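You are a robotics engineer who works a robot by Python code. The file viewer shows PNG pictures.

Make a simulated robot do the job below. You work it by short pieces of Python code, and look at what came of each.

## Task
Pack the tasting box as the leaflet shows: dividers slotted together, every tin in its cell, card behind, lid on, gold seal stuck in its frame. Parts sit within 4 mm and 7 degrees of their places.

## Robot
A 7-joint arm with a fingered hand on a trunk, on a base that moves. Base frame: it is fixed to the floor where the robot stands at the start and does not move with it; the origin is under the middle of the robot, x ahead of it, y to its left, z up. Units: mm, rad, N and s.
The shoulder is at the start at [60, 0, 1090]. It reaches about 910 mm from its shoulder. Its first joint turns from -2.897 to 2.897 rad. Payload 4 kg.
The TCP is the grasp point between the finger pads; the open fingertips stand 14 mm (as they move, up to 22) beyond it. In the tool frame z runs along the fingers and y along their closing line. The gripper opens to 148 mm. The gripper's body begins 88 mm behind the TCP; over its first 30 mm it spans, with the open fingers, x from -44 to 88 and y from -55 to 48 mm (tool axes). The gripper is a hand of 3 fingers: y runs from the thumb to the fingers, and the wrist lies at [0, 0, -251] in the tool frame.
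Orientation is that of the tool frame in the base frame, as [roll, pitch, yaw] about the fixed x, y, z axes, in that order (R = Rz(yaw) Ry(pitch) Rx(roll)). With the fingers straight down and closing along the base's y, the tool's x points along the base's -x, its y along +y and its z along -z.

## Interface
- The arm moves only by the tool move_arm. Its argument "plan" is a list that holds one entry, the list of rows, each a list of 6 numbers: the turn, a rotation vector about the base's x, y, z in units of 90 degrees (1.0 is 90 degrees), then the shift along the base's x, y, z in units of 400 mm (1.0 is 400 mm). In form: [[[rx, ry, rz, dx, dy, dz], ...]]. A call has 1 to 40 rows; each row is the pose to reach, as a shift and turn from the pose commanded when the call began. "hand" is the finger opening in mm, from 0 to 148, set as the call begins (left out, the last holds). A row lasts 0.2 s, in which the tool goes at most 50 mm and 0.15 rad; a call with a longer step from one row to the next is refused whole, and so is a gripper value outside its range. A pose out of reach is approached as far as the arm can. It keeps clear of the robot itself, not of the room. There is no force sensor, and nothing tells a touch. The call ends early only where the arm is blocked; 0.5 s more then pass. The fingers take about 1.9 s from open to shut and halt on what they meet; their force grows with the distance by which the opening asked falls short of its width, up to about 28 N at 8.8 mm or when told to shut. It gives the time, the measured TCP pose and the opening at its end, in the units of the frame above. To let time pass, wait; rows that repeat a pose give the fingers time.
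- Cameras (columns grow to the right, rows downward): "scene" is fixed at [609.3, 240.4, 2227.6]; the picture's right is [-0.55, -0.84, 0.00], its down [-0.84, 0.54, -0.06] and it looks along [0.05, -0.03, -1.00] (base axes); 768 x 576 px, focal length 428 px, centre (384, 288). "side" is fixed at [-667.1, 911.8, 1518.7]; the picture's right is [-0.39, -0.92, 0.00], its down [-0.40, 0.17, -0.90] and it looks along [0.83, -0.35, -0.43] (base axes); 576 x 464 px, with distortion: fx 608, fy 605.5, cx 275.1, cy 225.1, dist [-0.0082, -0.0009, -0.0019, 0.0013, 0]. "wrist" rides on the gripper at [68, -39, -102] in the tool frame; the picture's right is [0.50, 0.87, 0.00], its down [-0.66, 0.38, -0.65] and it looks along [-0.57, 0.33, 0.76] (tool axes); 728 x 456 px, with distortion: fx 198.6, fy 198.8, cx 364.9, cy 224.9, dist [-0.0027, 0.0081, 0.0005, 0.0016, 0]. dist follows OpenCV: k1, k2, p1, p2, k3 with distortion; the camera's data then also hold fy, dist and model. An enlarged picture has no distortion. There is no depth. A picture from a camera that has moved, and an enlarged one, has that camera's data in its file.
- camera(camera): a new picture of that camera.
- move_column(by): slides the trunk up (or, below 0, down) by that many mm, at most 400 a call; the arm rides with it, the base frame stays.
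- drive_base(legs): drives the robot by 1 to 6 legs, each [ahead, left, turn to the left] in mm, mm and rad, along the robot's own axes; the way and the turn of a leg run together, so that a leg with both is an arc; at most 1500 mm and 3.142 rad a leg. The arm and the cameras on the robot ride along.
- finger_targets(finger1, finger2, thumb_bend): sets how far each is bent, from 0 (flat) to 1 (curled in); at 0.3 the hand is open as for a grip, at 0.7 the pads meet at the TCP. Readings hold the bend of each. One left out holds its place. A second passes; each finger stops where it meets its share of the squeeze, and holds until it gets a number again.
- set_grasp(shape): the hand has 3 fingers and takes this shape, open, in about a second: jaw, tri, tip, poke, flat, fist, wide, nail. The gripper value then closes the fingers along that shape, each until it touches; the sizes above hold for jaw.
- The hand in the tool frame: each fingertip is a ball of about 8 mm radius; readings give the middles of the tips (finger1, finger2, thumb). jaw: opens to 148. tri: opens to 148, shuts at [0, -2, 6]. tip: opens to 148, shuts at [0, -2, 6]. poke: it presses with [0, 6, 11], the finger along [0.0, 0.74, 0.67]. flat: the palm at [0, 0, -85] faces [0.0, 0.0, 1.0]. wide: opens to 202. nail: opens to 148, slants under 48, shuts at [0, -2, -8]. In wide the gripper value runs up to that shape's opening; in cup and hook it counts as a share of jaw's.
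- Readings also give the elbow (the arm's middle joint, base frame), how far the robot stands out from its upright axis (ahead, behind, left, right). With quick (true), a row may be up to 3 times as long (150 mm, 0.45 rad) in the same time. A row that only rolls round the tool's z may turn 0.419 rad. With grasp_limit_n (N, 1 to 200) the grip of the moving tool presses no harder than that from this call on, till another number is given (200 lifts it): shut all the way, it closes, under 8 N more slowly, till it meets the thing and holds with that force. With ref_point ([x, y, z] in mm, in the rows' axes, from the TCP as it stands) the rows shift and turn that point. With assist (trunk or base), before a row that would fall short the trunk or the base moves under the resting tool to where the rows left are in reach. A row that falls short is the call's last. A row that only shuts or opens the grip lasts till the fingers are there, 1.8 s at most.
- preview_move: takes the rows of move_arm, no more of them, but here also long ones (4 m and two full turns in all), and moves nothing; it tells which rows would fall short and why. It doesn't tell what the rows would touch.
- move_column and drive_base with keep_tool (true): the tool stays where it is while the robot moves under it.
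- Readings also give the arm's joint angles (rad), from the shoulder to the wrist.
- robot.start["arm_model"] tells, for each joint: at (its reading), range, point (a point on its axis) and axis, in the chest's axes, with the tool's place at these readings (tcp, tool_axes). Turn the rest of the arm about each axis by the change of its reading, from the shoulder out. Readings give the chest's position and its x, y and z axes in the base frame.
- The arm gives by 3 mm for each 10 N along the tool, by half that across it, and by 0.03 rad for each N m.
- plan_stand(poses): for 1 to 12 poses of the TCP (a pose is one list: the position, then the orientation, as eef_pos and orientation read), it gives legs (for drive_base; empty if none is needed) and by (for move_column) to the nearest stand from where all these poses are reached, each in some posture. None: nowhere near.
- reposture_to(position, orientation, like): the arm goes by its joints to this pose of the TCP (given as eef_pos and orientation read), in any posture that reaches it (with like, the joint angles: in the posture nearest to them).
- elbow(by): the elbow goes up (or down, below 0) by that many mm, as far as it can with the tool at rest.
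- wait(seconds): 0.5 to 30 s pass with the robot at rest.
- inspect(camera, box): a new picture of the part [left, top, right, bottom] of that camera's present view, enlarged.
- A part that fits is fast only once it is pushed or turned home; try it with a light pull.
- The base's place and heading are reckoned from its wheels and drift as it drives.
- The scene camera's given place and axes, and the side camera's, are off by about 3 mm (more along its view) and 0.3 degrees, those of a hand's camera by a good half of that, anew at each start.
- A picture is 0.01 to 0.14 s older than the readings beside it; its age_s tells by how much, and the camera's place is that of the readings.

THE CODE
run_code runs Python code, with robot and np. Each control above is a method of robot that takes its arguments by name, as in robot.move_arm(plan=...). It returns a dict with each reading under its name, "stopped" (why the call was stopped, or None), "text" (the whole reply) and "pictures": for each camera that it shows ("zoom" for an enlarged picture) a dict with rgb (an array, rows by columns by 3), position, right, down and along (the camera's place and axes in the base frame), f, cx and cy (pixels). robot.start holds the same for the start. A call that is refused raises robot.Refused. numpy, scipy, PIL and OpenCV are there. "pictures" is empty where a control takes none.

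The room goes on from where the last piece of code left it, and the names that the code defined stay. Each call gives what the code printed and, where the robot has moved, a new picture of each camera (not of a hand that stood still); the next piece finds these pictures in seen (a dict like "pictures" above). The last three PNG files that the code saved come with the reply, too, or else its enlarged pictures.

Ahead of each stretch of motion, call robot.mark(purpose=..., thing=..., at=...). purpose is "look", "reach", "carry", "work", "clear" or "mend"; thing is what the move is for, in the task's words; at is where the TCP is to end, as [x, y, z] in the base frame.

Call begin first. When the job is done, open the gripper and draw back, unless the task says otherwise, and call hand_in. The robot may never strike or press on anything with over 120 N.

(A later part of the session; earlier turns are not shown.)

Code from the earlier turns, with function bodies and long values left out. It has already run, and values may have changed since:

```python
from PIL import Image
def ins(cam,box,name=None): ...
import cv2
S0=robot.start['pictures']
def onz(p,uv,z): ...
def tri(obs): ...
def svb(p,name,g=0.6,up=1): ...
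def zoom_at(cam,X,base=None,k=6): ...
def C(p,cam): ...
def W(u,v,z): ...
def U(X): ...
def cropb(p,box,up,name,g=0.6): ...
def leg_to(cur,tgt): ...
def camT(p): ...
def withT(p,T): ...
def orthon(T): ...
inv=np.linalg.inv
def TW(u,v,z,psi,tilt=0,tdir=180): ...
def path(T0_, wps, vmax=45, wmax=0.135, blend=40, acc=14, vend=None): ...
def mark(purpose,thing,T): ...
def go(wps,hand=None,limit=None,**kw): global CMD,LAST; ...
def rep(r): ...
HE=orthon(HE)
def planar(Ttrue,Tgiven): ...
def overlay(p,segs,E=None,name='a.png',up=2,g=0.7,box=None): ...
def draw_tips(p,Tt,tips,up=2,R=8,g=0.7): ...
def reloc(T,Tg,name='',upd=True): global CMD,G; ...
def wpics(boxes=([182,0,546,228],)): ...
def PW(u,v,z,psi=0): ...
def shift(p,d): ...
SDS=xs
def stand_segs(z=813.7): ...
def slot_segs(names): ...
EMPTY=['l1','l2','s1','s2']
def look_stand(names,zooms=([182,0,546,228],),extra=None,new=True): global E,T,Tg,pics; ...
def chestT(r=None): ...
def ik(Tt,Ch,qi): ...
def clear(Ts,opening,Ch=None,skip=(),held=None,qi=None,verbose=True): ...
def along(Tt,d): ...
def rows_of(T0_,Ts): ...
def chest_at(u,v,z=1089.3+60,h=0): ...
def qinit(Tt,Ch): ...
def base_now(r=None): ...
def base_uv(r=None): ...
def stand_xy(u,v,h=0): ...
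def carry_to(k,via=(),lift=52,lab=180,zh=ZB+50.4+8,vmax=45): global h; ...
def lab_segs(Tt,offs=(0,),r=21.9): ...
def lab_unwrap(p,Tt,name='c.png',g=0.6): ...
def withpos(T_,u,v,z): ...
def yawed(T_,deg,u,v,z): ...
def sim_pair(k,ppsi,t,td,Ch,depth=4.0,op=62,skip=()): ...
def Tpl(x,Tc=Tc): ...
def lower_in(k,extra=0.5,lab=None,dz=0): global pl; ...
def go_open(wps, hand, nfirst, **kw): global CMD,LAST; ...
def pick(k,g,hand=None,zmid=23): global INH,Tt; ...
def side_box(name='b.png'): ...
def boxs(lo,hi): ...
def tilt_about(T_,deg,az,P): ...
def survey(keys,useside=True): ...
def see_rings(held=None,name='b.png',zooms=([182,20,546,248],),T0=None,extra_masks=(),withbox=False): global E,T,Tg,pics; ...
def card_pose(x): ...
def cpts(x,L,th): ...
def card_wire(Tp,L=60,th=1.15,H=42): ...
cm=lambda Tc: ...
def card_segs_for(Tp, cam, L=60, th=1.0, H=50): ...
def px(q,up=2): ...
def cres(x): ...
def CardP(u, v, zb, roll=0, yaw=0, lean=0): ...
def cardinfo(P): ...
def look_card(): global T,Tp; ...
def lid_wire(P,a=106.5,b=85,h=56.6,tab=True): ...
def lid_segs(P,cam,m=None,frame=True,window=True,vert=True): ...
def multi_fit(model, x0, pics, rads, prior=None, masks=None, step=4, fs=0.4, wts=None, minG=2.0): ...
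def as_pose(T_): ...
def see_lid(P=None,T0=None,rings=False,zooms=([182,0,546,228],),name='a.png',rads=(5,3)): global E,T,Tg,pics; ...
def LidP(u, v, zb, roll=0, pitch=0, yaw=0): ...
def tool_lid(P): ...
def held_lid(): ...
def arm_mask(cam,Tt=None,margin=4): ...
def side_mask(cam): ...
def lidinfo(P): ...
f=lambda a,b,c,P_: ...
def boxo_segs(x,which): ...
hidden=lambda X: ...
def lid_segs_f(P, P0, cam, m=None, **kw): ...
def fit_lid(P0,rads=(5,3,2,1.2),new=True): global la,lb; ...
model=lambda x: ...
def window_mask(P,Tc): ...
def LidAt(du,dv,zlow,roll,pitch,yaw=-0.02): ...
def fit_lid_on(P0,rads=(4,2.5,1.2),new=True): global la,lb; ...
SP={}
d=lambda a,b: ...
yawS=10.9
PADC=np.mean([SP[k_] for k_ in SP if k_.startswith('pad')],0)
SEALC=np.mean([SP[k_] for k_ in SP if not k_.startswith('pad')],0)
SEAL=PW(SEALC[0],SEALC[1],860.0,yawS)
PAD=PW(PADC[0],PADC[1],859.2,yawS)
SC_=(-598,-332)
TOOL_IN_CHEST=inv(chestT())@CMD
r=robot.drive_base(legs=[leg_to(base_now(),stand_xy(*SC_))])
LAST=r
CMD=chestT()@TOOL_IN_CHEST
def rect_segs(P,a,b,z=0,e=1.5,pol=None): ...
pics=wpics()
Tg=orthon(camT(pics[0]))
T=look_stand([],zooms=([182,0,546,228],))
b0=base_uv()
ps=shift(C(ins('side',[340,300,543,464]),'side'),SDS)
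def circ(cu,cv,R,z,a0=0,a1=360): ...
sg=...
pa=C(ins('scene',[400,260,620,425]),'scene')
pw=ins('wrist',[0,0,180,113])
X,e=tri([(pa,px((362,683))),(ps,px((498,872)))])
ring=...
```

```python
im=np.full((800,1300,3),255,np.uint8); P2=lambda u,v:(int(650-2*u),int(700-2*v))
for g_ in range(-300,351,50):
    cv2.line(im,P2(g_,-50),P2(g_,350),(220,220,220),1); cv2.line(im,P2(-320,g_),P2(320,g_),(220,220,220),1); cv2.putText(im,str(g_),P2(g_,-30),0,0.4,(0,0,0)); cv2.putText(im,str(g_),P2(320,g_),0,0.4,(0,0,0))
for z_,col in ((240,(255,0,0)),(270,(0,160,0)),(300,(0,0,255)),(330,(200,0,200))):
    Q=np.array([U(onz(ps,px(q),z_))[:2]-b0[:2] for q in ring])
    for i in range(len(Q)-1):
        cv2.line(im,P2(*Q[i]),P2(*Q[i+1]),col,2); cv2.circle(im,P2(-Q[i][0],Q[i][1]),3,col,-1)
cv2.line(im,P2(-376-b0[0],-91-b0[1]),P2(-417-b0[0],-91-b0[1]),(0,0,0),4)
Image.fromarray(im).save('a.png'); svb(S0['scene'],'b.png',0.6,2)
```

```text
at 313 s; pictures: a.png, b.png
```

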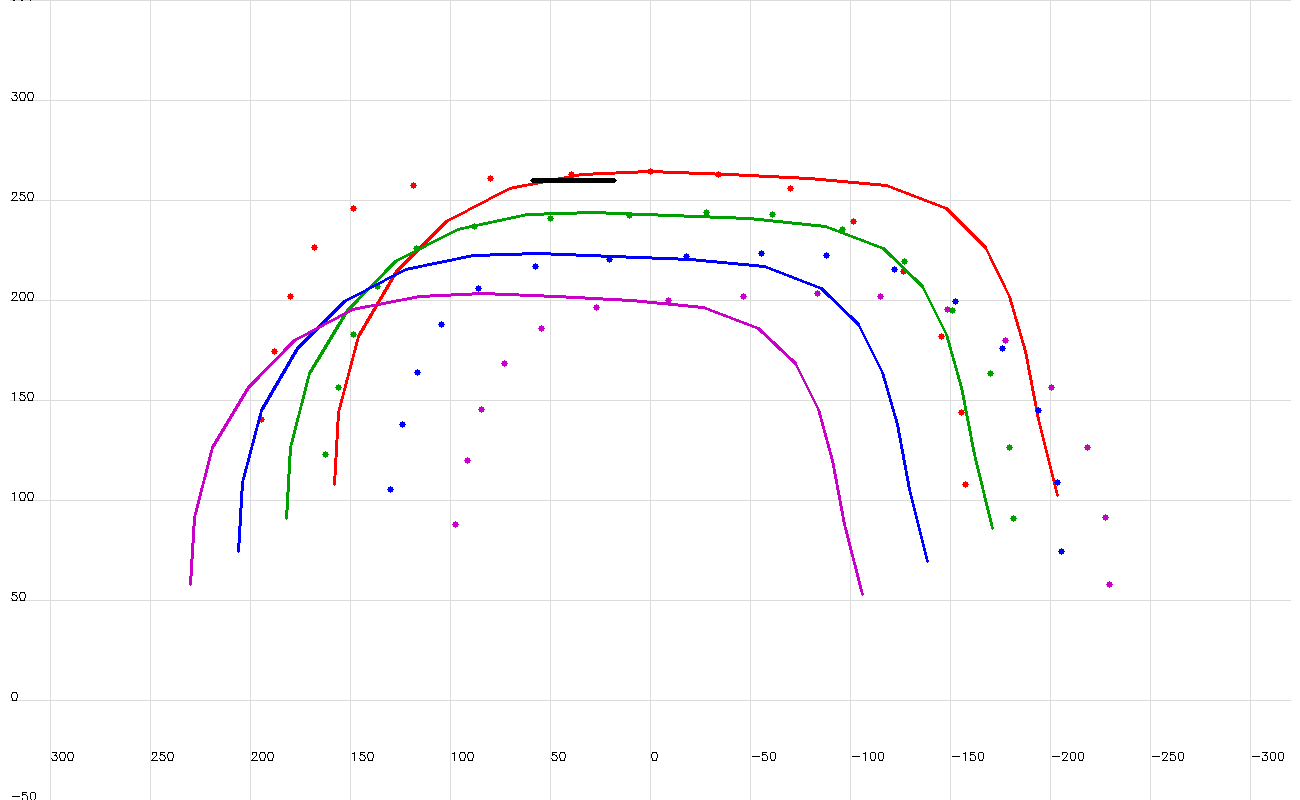

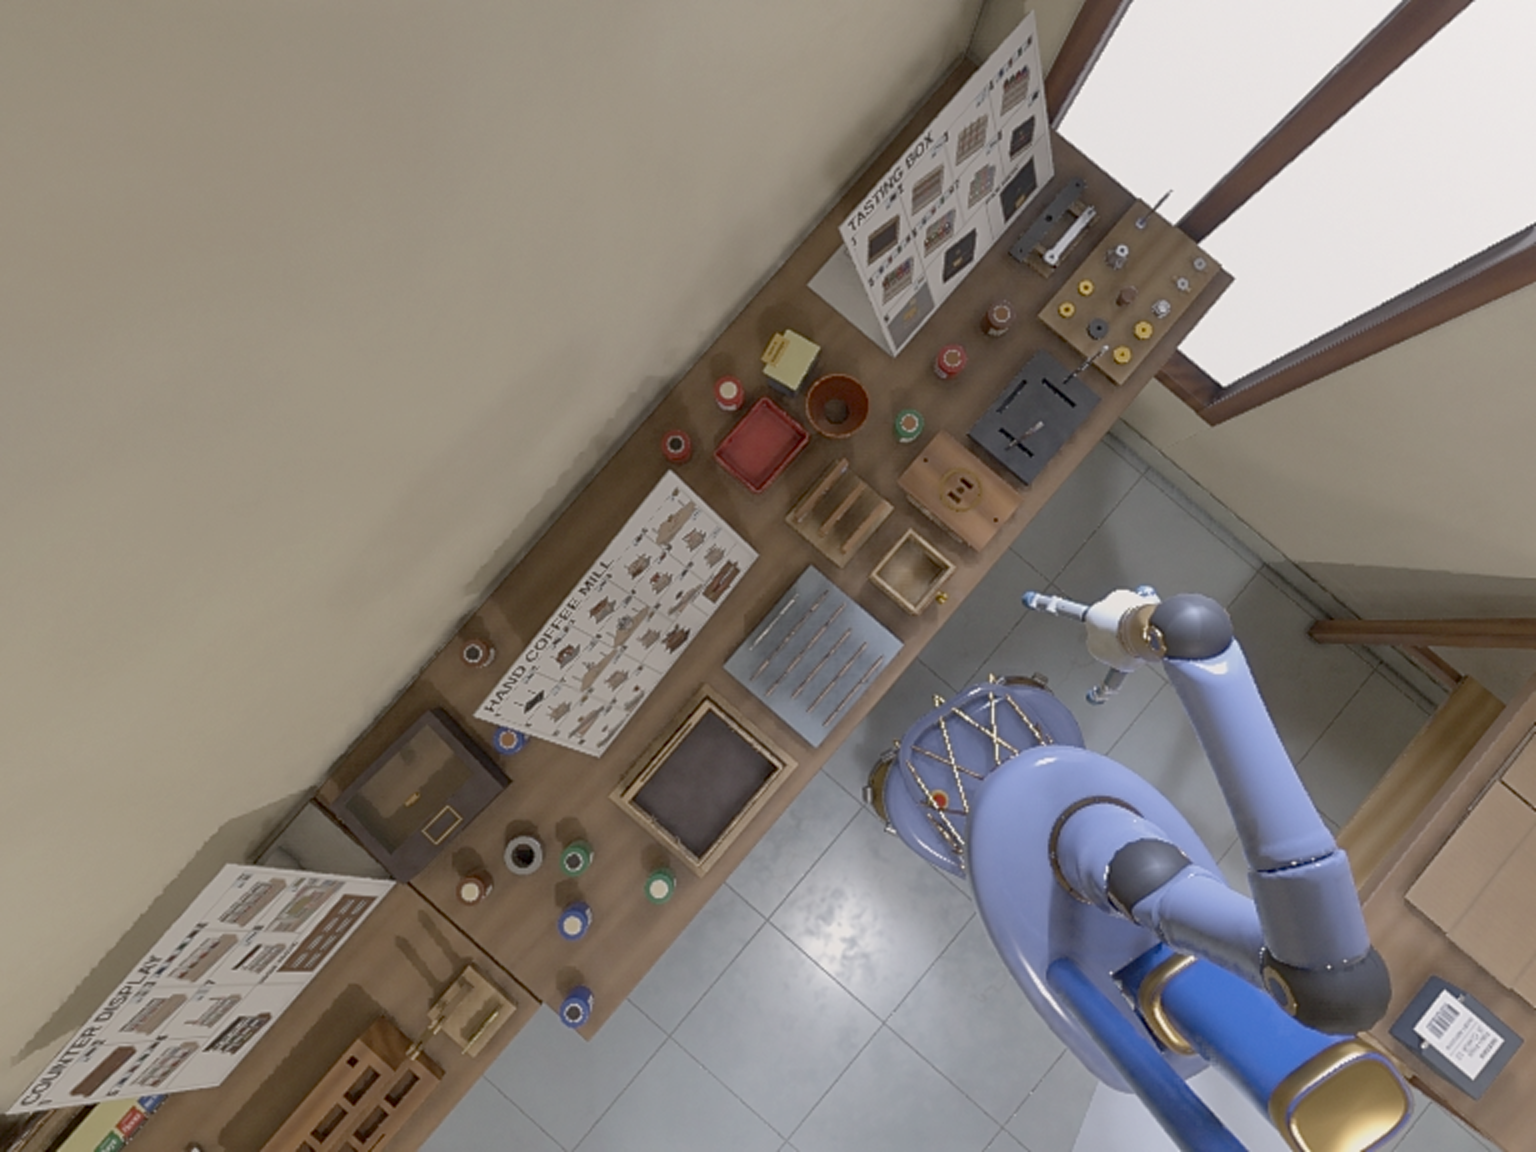

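```python
MID=(-472,-369,4); SC_=(-618,-326,20)
for nm,q,z_ in (('desk corner',(650,482),750),('desk corner2',(768,348),750),('desk leg foot',(566,425),0),('leg2',(657,316),0)): print(nm,U(onz(C(S0['scene'],'scene'),q,z_)).round(0))
TOOL_IN_CHEST=inv(chestT())@CMD; b0=base_uv()
for A_,B_ in ((b0,MID),(MID,SC_)):
    for f_ in np.linspace(0,1,5):
        u_,v_,h_=np.array(A_)+f_*(np.array(B_)-np.array(A_)); a_=np.radians(h_)
        cl=min((lu-u_)*np.sin(a_)+(-91-v_)*np.cos(a_)-245 for lu in (-417,-376))
        Ch=chest_at(u_,v_,h=h_); print(round(u_),round(v_),round(h_),'leg gap',round(cl),'rear',U((Ch@[-353,0,0,1])[:3])[:2].round(0),end=' '); clear([Ch@TOOL_IN_CHEST],148,Ch)
Ch=chest_at(SC_[0],SC_[1],h=SC_[2]); sh=(Ch@[60,0,0,1])[:3]
for Tt in (TW(SEALC[0],SEALC[1]+4,863,yawS),TW(0,-59,865,180)):
    q,e=ik(Tt,Ch,qinit(Tt,Ch)); print(round(e,1),q.round(2),round(np.linalg.norm(along(Tt,-251)[:3,3]-sh)))
```

```text
desk corner [-414. -957.  750.]
desk corner2 [-1027.  -985.   750.]
desk leg foot [-437. -987.    0.]
leg2 [-1176.  -994.     0.]
-435 -351 0 leg gap 15 rear [-436. -704.] ik err 0.0 q4 min 2.18 q7 0.15 0.15 []
-444 -355 1 leg gap 20 rear [-451. -708.] ik err 0.0 q4 min 2.18 q7 0.15 0.15 []
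-453 -360 2 leg gap 25 rear [-466. -713.] ik err 0.0 q4 min 2.18 q7 0.15 0.15 []
-463 -364 3 leg gap 30 rear [-482. -717.] ik err 0.0 q4 min 2.18 q7 0.15 0.15 []
-472 -369 4 leg gap 36 rear [-497. -721.] ik err 0.0 q4 min 2.18 q7 0.15 0.15 []
-472 -369 4 leg gap 36 rear [-497. -721.] ik err 0.0 q4 min 2.18 q7 0.15 0.15 []
-508 -358 8 leg gap 32 rear [-558. -708.] ik err 0.0 q4 min 2.18 q7 0.15 0.15 []
-545 -348 12 leg gap 33 rear [-618. -693.] ik err 0.0 q4 min 2.18 q7 0.15 0.15 []
-582 -337 16 leg gap 37 rear [-679. -676.] ik err 0.0 q4 min 2.18 q7 0.15 0.15 []
-618 -326 20 leg gap 45 rear [-739. -658.] ik err 0.0 q4 min 2.18 q7 0.15 0.15 []
0.0 [ 0.36  1.28 -0.    0.71  0.    1.15 -0.2 ] 644
0.0 [-0.88  1.22 -0.    0.82  0.    1.1  -1.91] 634
at 313 s; pictures: none, as the robot has not moved
```

```python
mark('reach','gold seal',TW(SEALC[0],SEALC[1]+4,863,yawS))
m1=stand_xy(*MID); m2=stand_xy(*SC_)
r=robot.drive_base(legs=[leg_to(base_now(),m1),leg_to(m1,m2)]); LAST=r; STAND=8; print(r['stopped'])
CMD=chestT()@TOOL_IN_CHEST; rep(r); print(base_uv())
pics=wpics(); Tg=orthon(camT(pics[0]))
overlay(withT(pics[0],CMD@HE),rect_segs(PAD,40,30)+rect_segs(SEAL,25,13.3)+stand_segs()+slot_segs(EMPTY),None,'a.png',up=2)
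```

```text
None
t 314.9 read [-393.27   38.09  939.51   25.3     0.56 -166.48] cmd [-389.61   35.93  940.62   25.33    0.98] open 147.2 tips [[71.5, 41.7, 5.7], [-71.2, 40.6, 5.3], [0.1, -82.5, 6.3]] q [-0.258, 0.403, -0.033, 2.175, 0.019, 0.555, 0.122] stop None
[-619.76 -330.9    20.18]
at 315 s; pictures: scene, wrist, side, a.png
```

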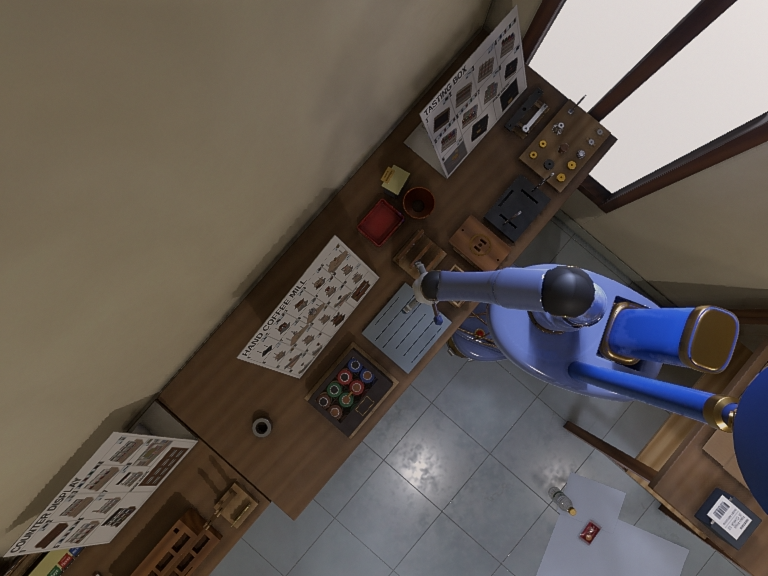

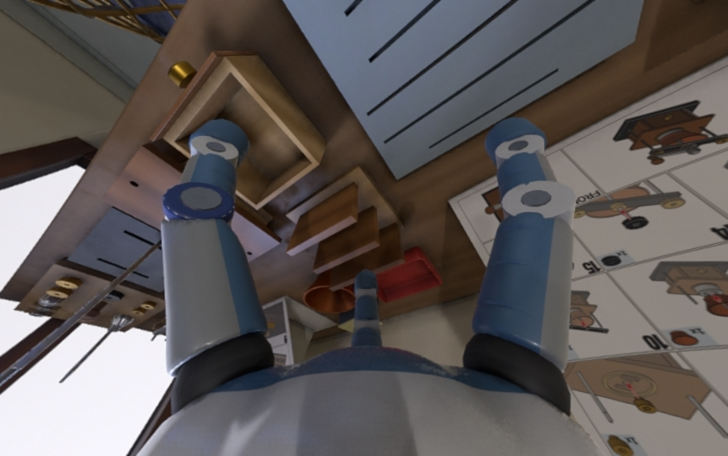

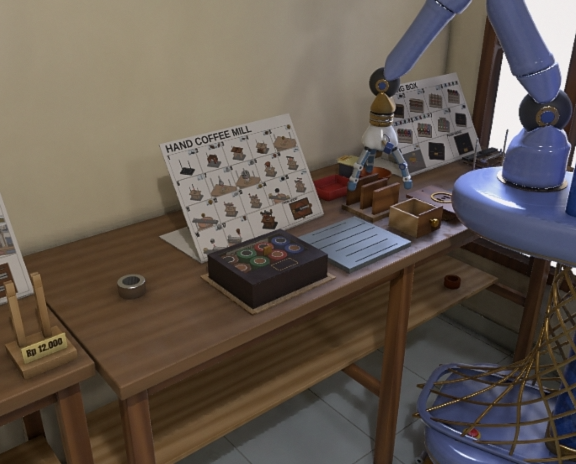

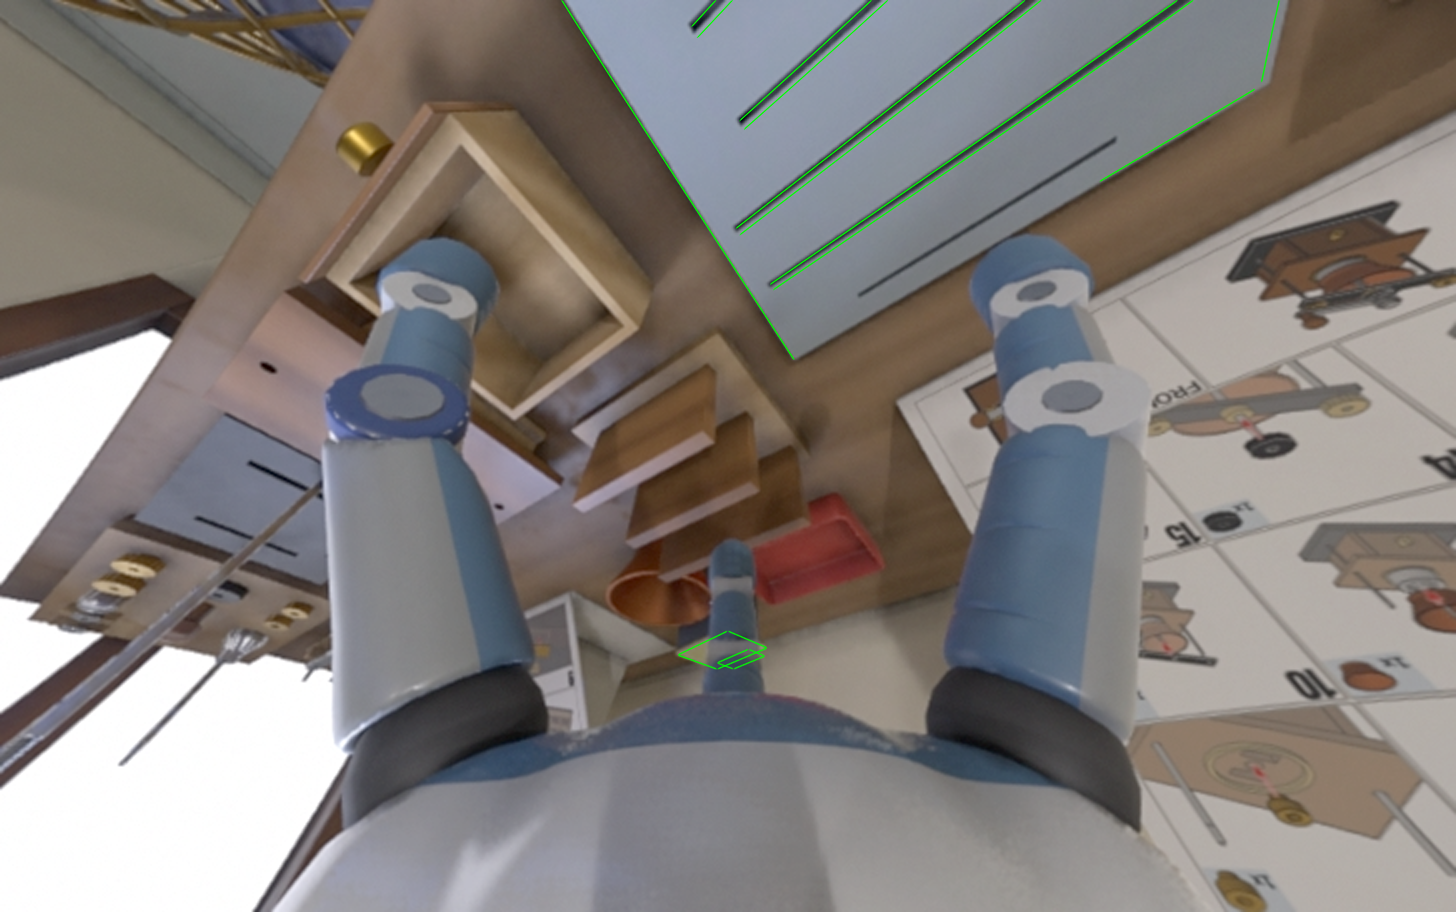

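```python
T=look_stand([],zooms=([270,0,634,228],)); G=planar(T,Tg); reloc(T,Tg,'C'); print(base_uv())
def SealT(x,y,z,dpsi=0):
    # tool over the seal: x along the seal to the right, y toward the wall
    X=U((SEAL@[x,y,0,1])[:3]); return TW(X[0],X[1],z,yawS+dpsi)
hv=SealT(0,4,892)
wps=[yawed(hv,6,-520,170,935),withpos(hv,-596,355,915),(hv,20)]
Ts=path(CMD,wps,blend=[60,15]); Q=clear(Ts[:4],148); Q=clear(Ts[4:],90,qi=Q[-1]); print(len(Ts),Q[-1].round(2))
r=robot.preview_move(plan=[rows_of(CMD,Ts)]); print(r['text'][:600])
```

```text
edgefit n [241] med 0.29
edgefit n [246, 255] med 0.289
tool [-387.43   39.21  942.04   25.55    0.54   93.93] minus cmd [2.18 3.28 1.42 0.22]
vision [-387.43   39.21  942.04   25.55    0.54   93.93] | minus cmd [2.18 3.28 1.42 0.22]
[-615.12 -326.59   20.34]
ik err 0.0 q4 min 2.03 q7 -0.04 0.13 []
ik err 0.0 q4 min 0.72 q7 -0.21 -0.1 [((14.0, 8, 44), 'pad'), ((28.7, 2, 44), 'rack')]
13 [ 0.37  1.23 -0.    0.72  0.    1.19 -0.21]
every row is in reach
fingertips at the last pose, as now bent (base frame): [[982.0, 27.0, 886.0], [1040.0, -103.0, 885.0], [899.0, -88.0, 884.0]]
at 315 s; pictures: scene, wrist, side, 822_zoom.png
```

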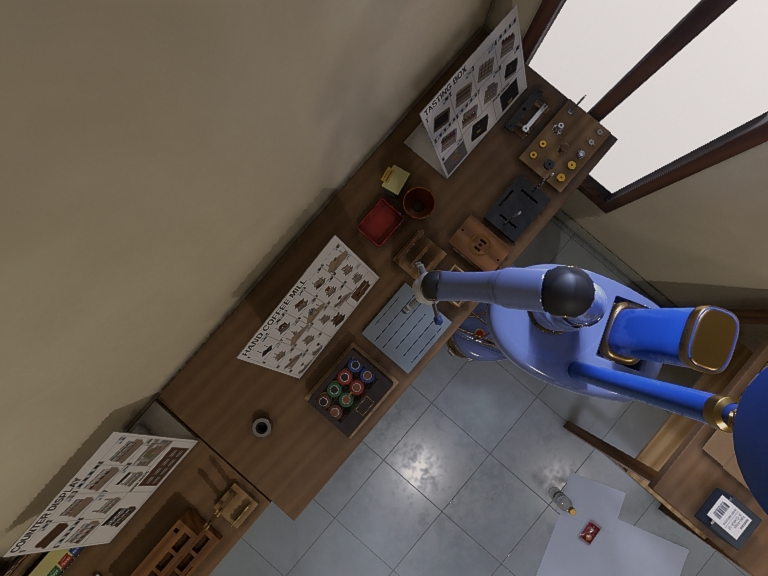

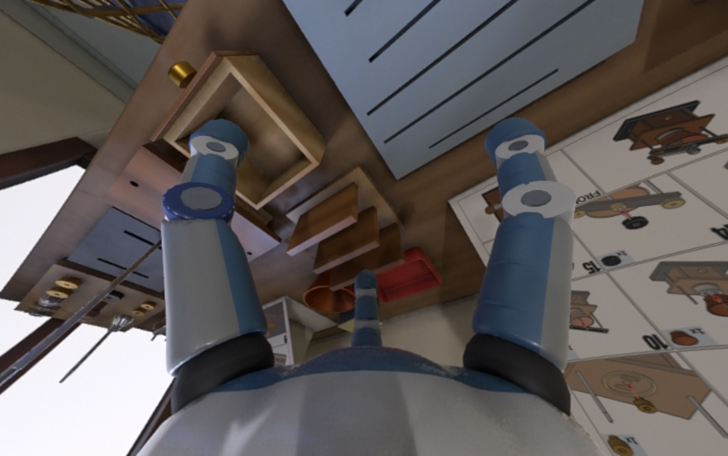

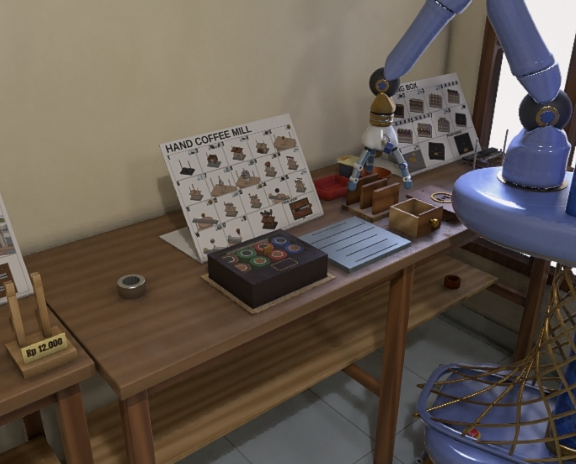

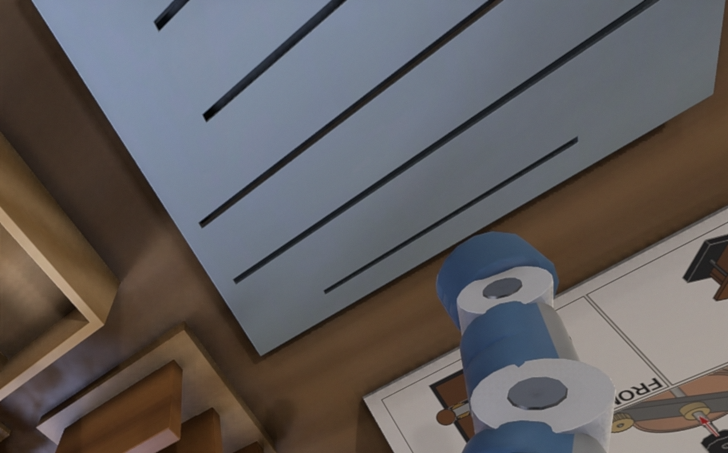

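```python
mark('reach','gold seal',SealT(0,4,863))
r=go(wps,hand=47,blend=[60,15]); print(r['bend'])
pics=wpics(([290,130,440,270],)); Tg=orthon(camT(pics[0]))
overlay(withT(pics[1],CMD@HE),rect_segs(PAD,40,30)+rect_segs(SEAL,25,13.3),None,'a.png',up=2)
sb2=shift(C(zoom_at('side',W(-605,365,880),k=6),'side'),SDS); a=draw_tips(sb2,CMD,LAST['fingertips']); Image.fromarray(a).save('b.png')
cropb(sb2,[190,130,390,310],7,'c.png',g=0.6)
```

```text
t 318.7 read [-604.86  373.93  891.98   10.84    1.   -142.  ] cmd [-604.39  373.41  892.     10.9     0.  ] open 46.9 tips [[27.0, 16.2, -7.7], [-27.9, 15.6, -8.5], [0.0, -32.7, -8.0]] q [0.342, 1.218, -0.094, 0.747, 0.106, 1.168, -0.25] stop None
[0.61, 0.61, 0.49]
at 319 s; pictures: scene, wrist, side, a.png, b.png, c.png
```

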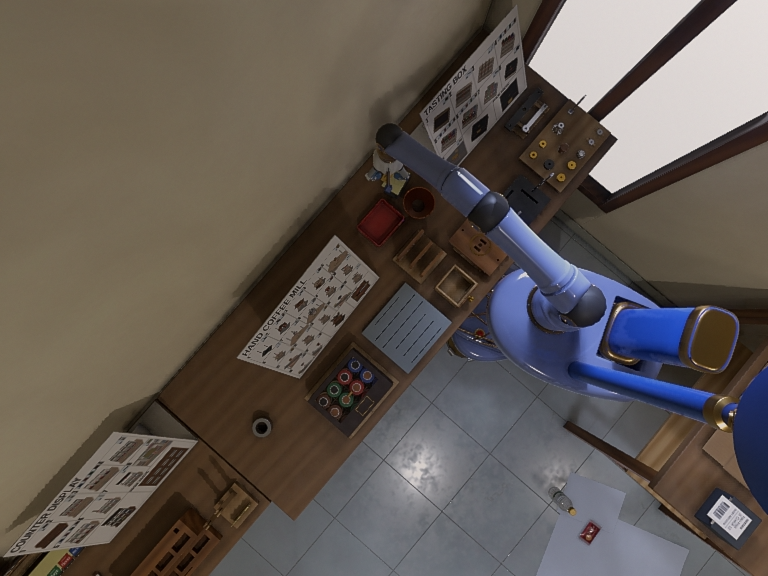

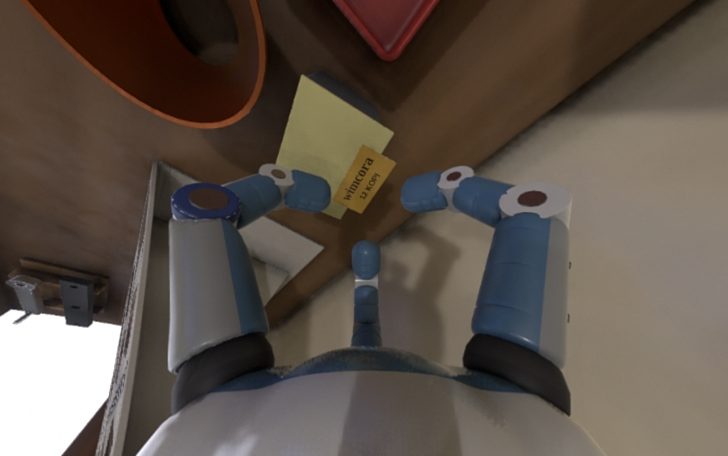

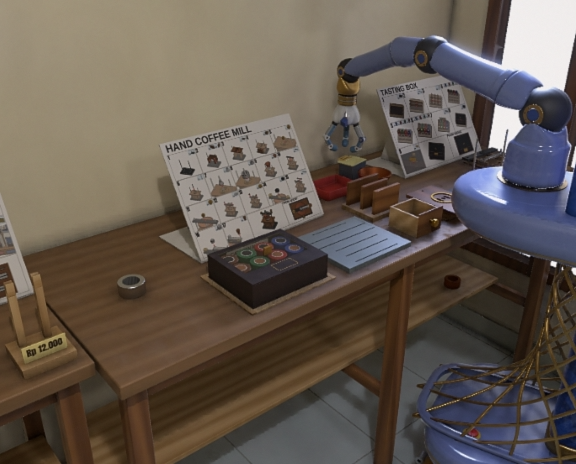

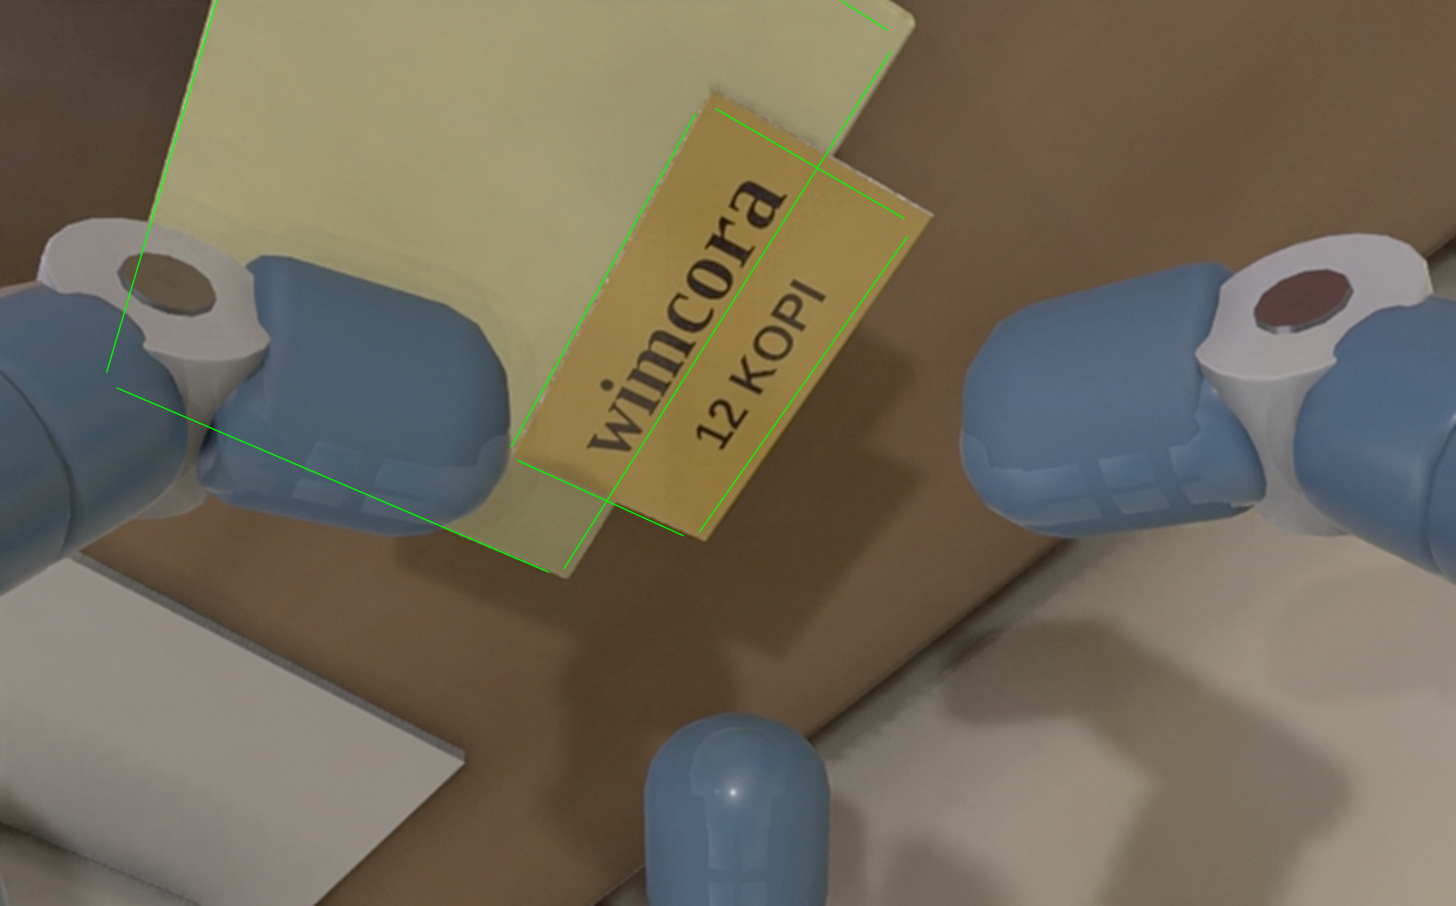

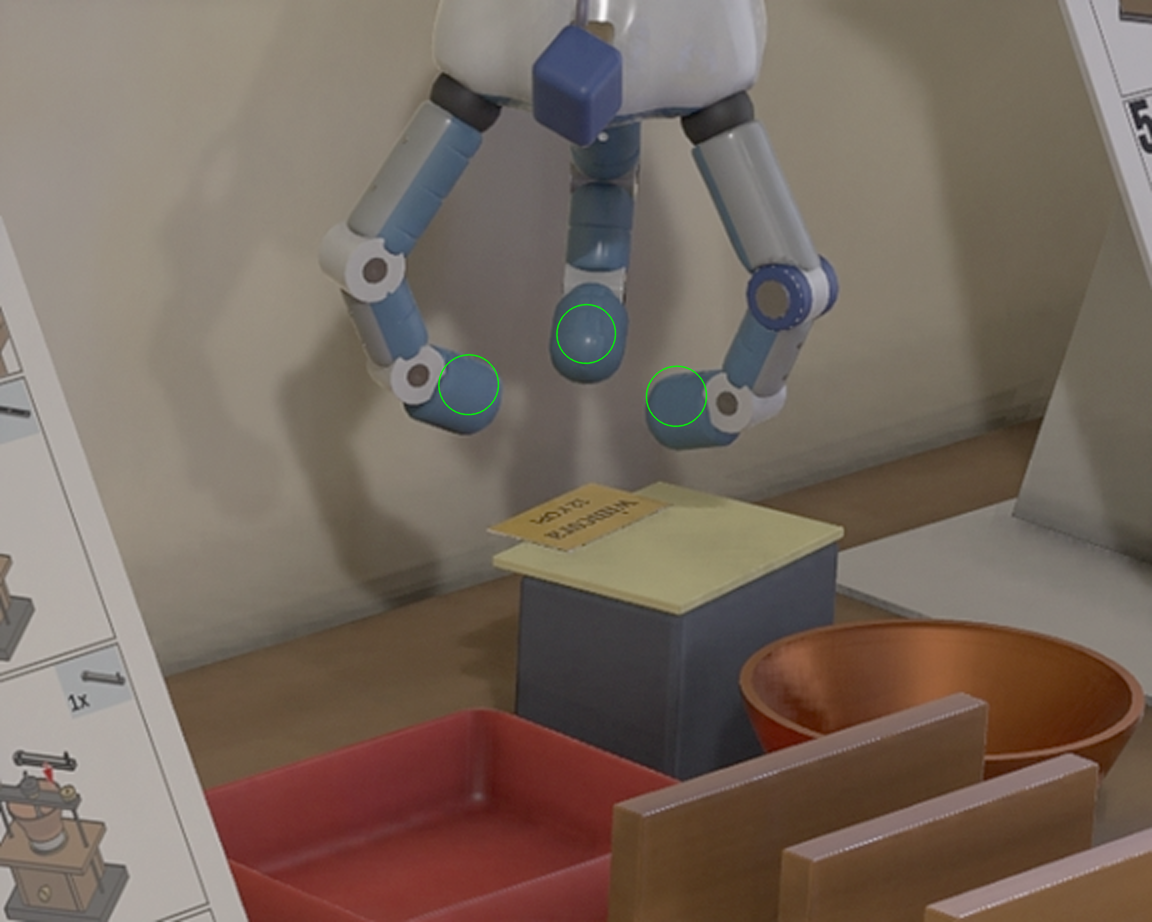

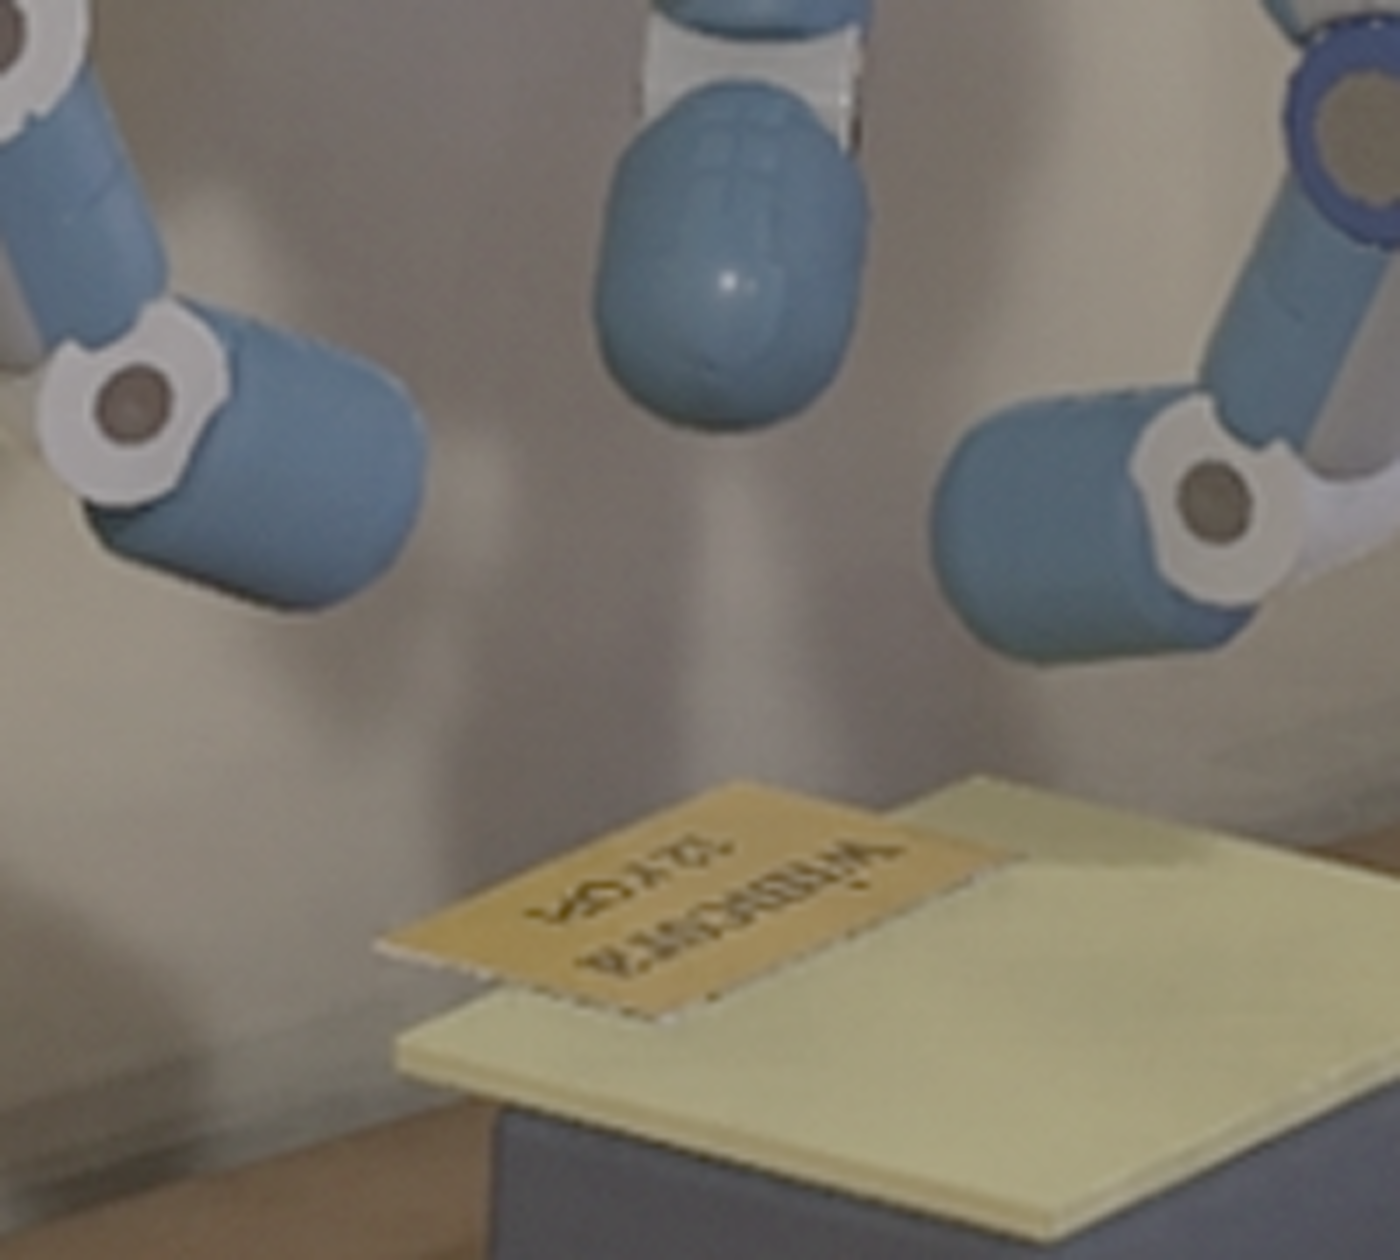

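```python
def enh(p,box,up,name,lo=2,hi=99.5):
    a=p['rgb'][box[1]:box[3],box[0]:box[2]].astype(np.float32); l,h=np.percentile(a,lo),np.percentile(a,hi)
    a=np.clip((a-l)/(h-l),0,1)**0.8*255; a=cv2.resize(a,None,fx=up,fy=up,interpolation=cv2.INTER_CUBIC); a=np.clip(a,0,255).astype(np.uint8)
    if name: Image.fromarray(a).save(name)
    return a
acc=[shift(C(zoom_at('side',W(-605,365,880),k=6),'side'),SDS) for _ in range(6)]
sm=dict(acc[0]); sm['rgb']=np.mean([a['rgb'].astype(float) for a in acc],0)
enh(sm,[180,130,400,235],7,'a.png')
z1=ins('wrist',[335,135,405,179]); enh(z1,[0,0,728,456],2,'b.png')
z2=ins('wrist',[325,225,410,278]); enh(z2,[0,0,728,456],2,'c.png')
```

```text
at 319 s; pictures: a.png, b.png, c.png
```

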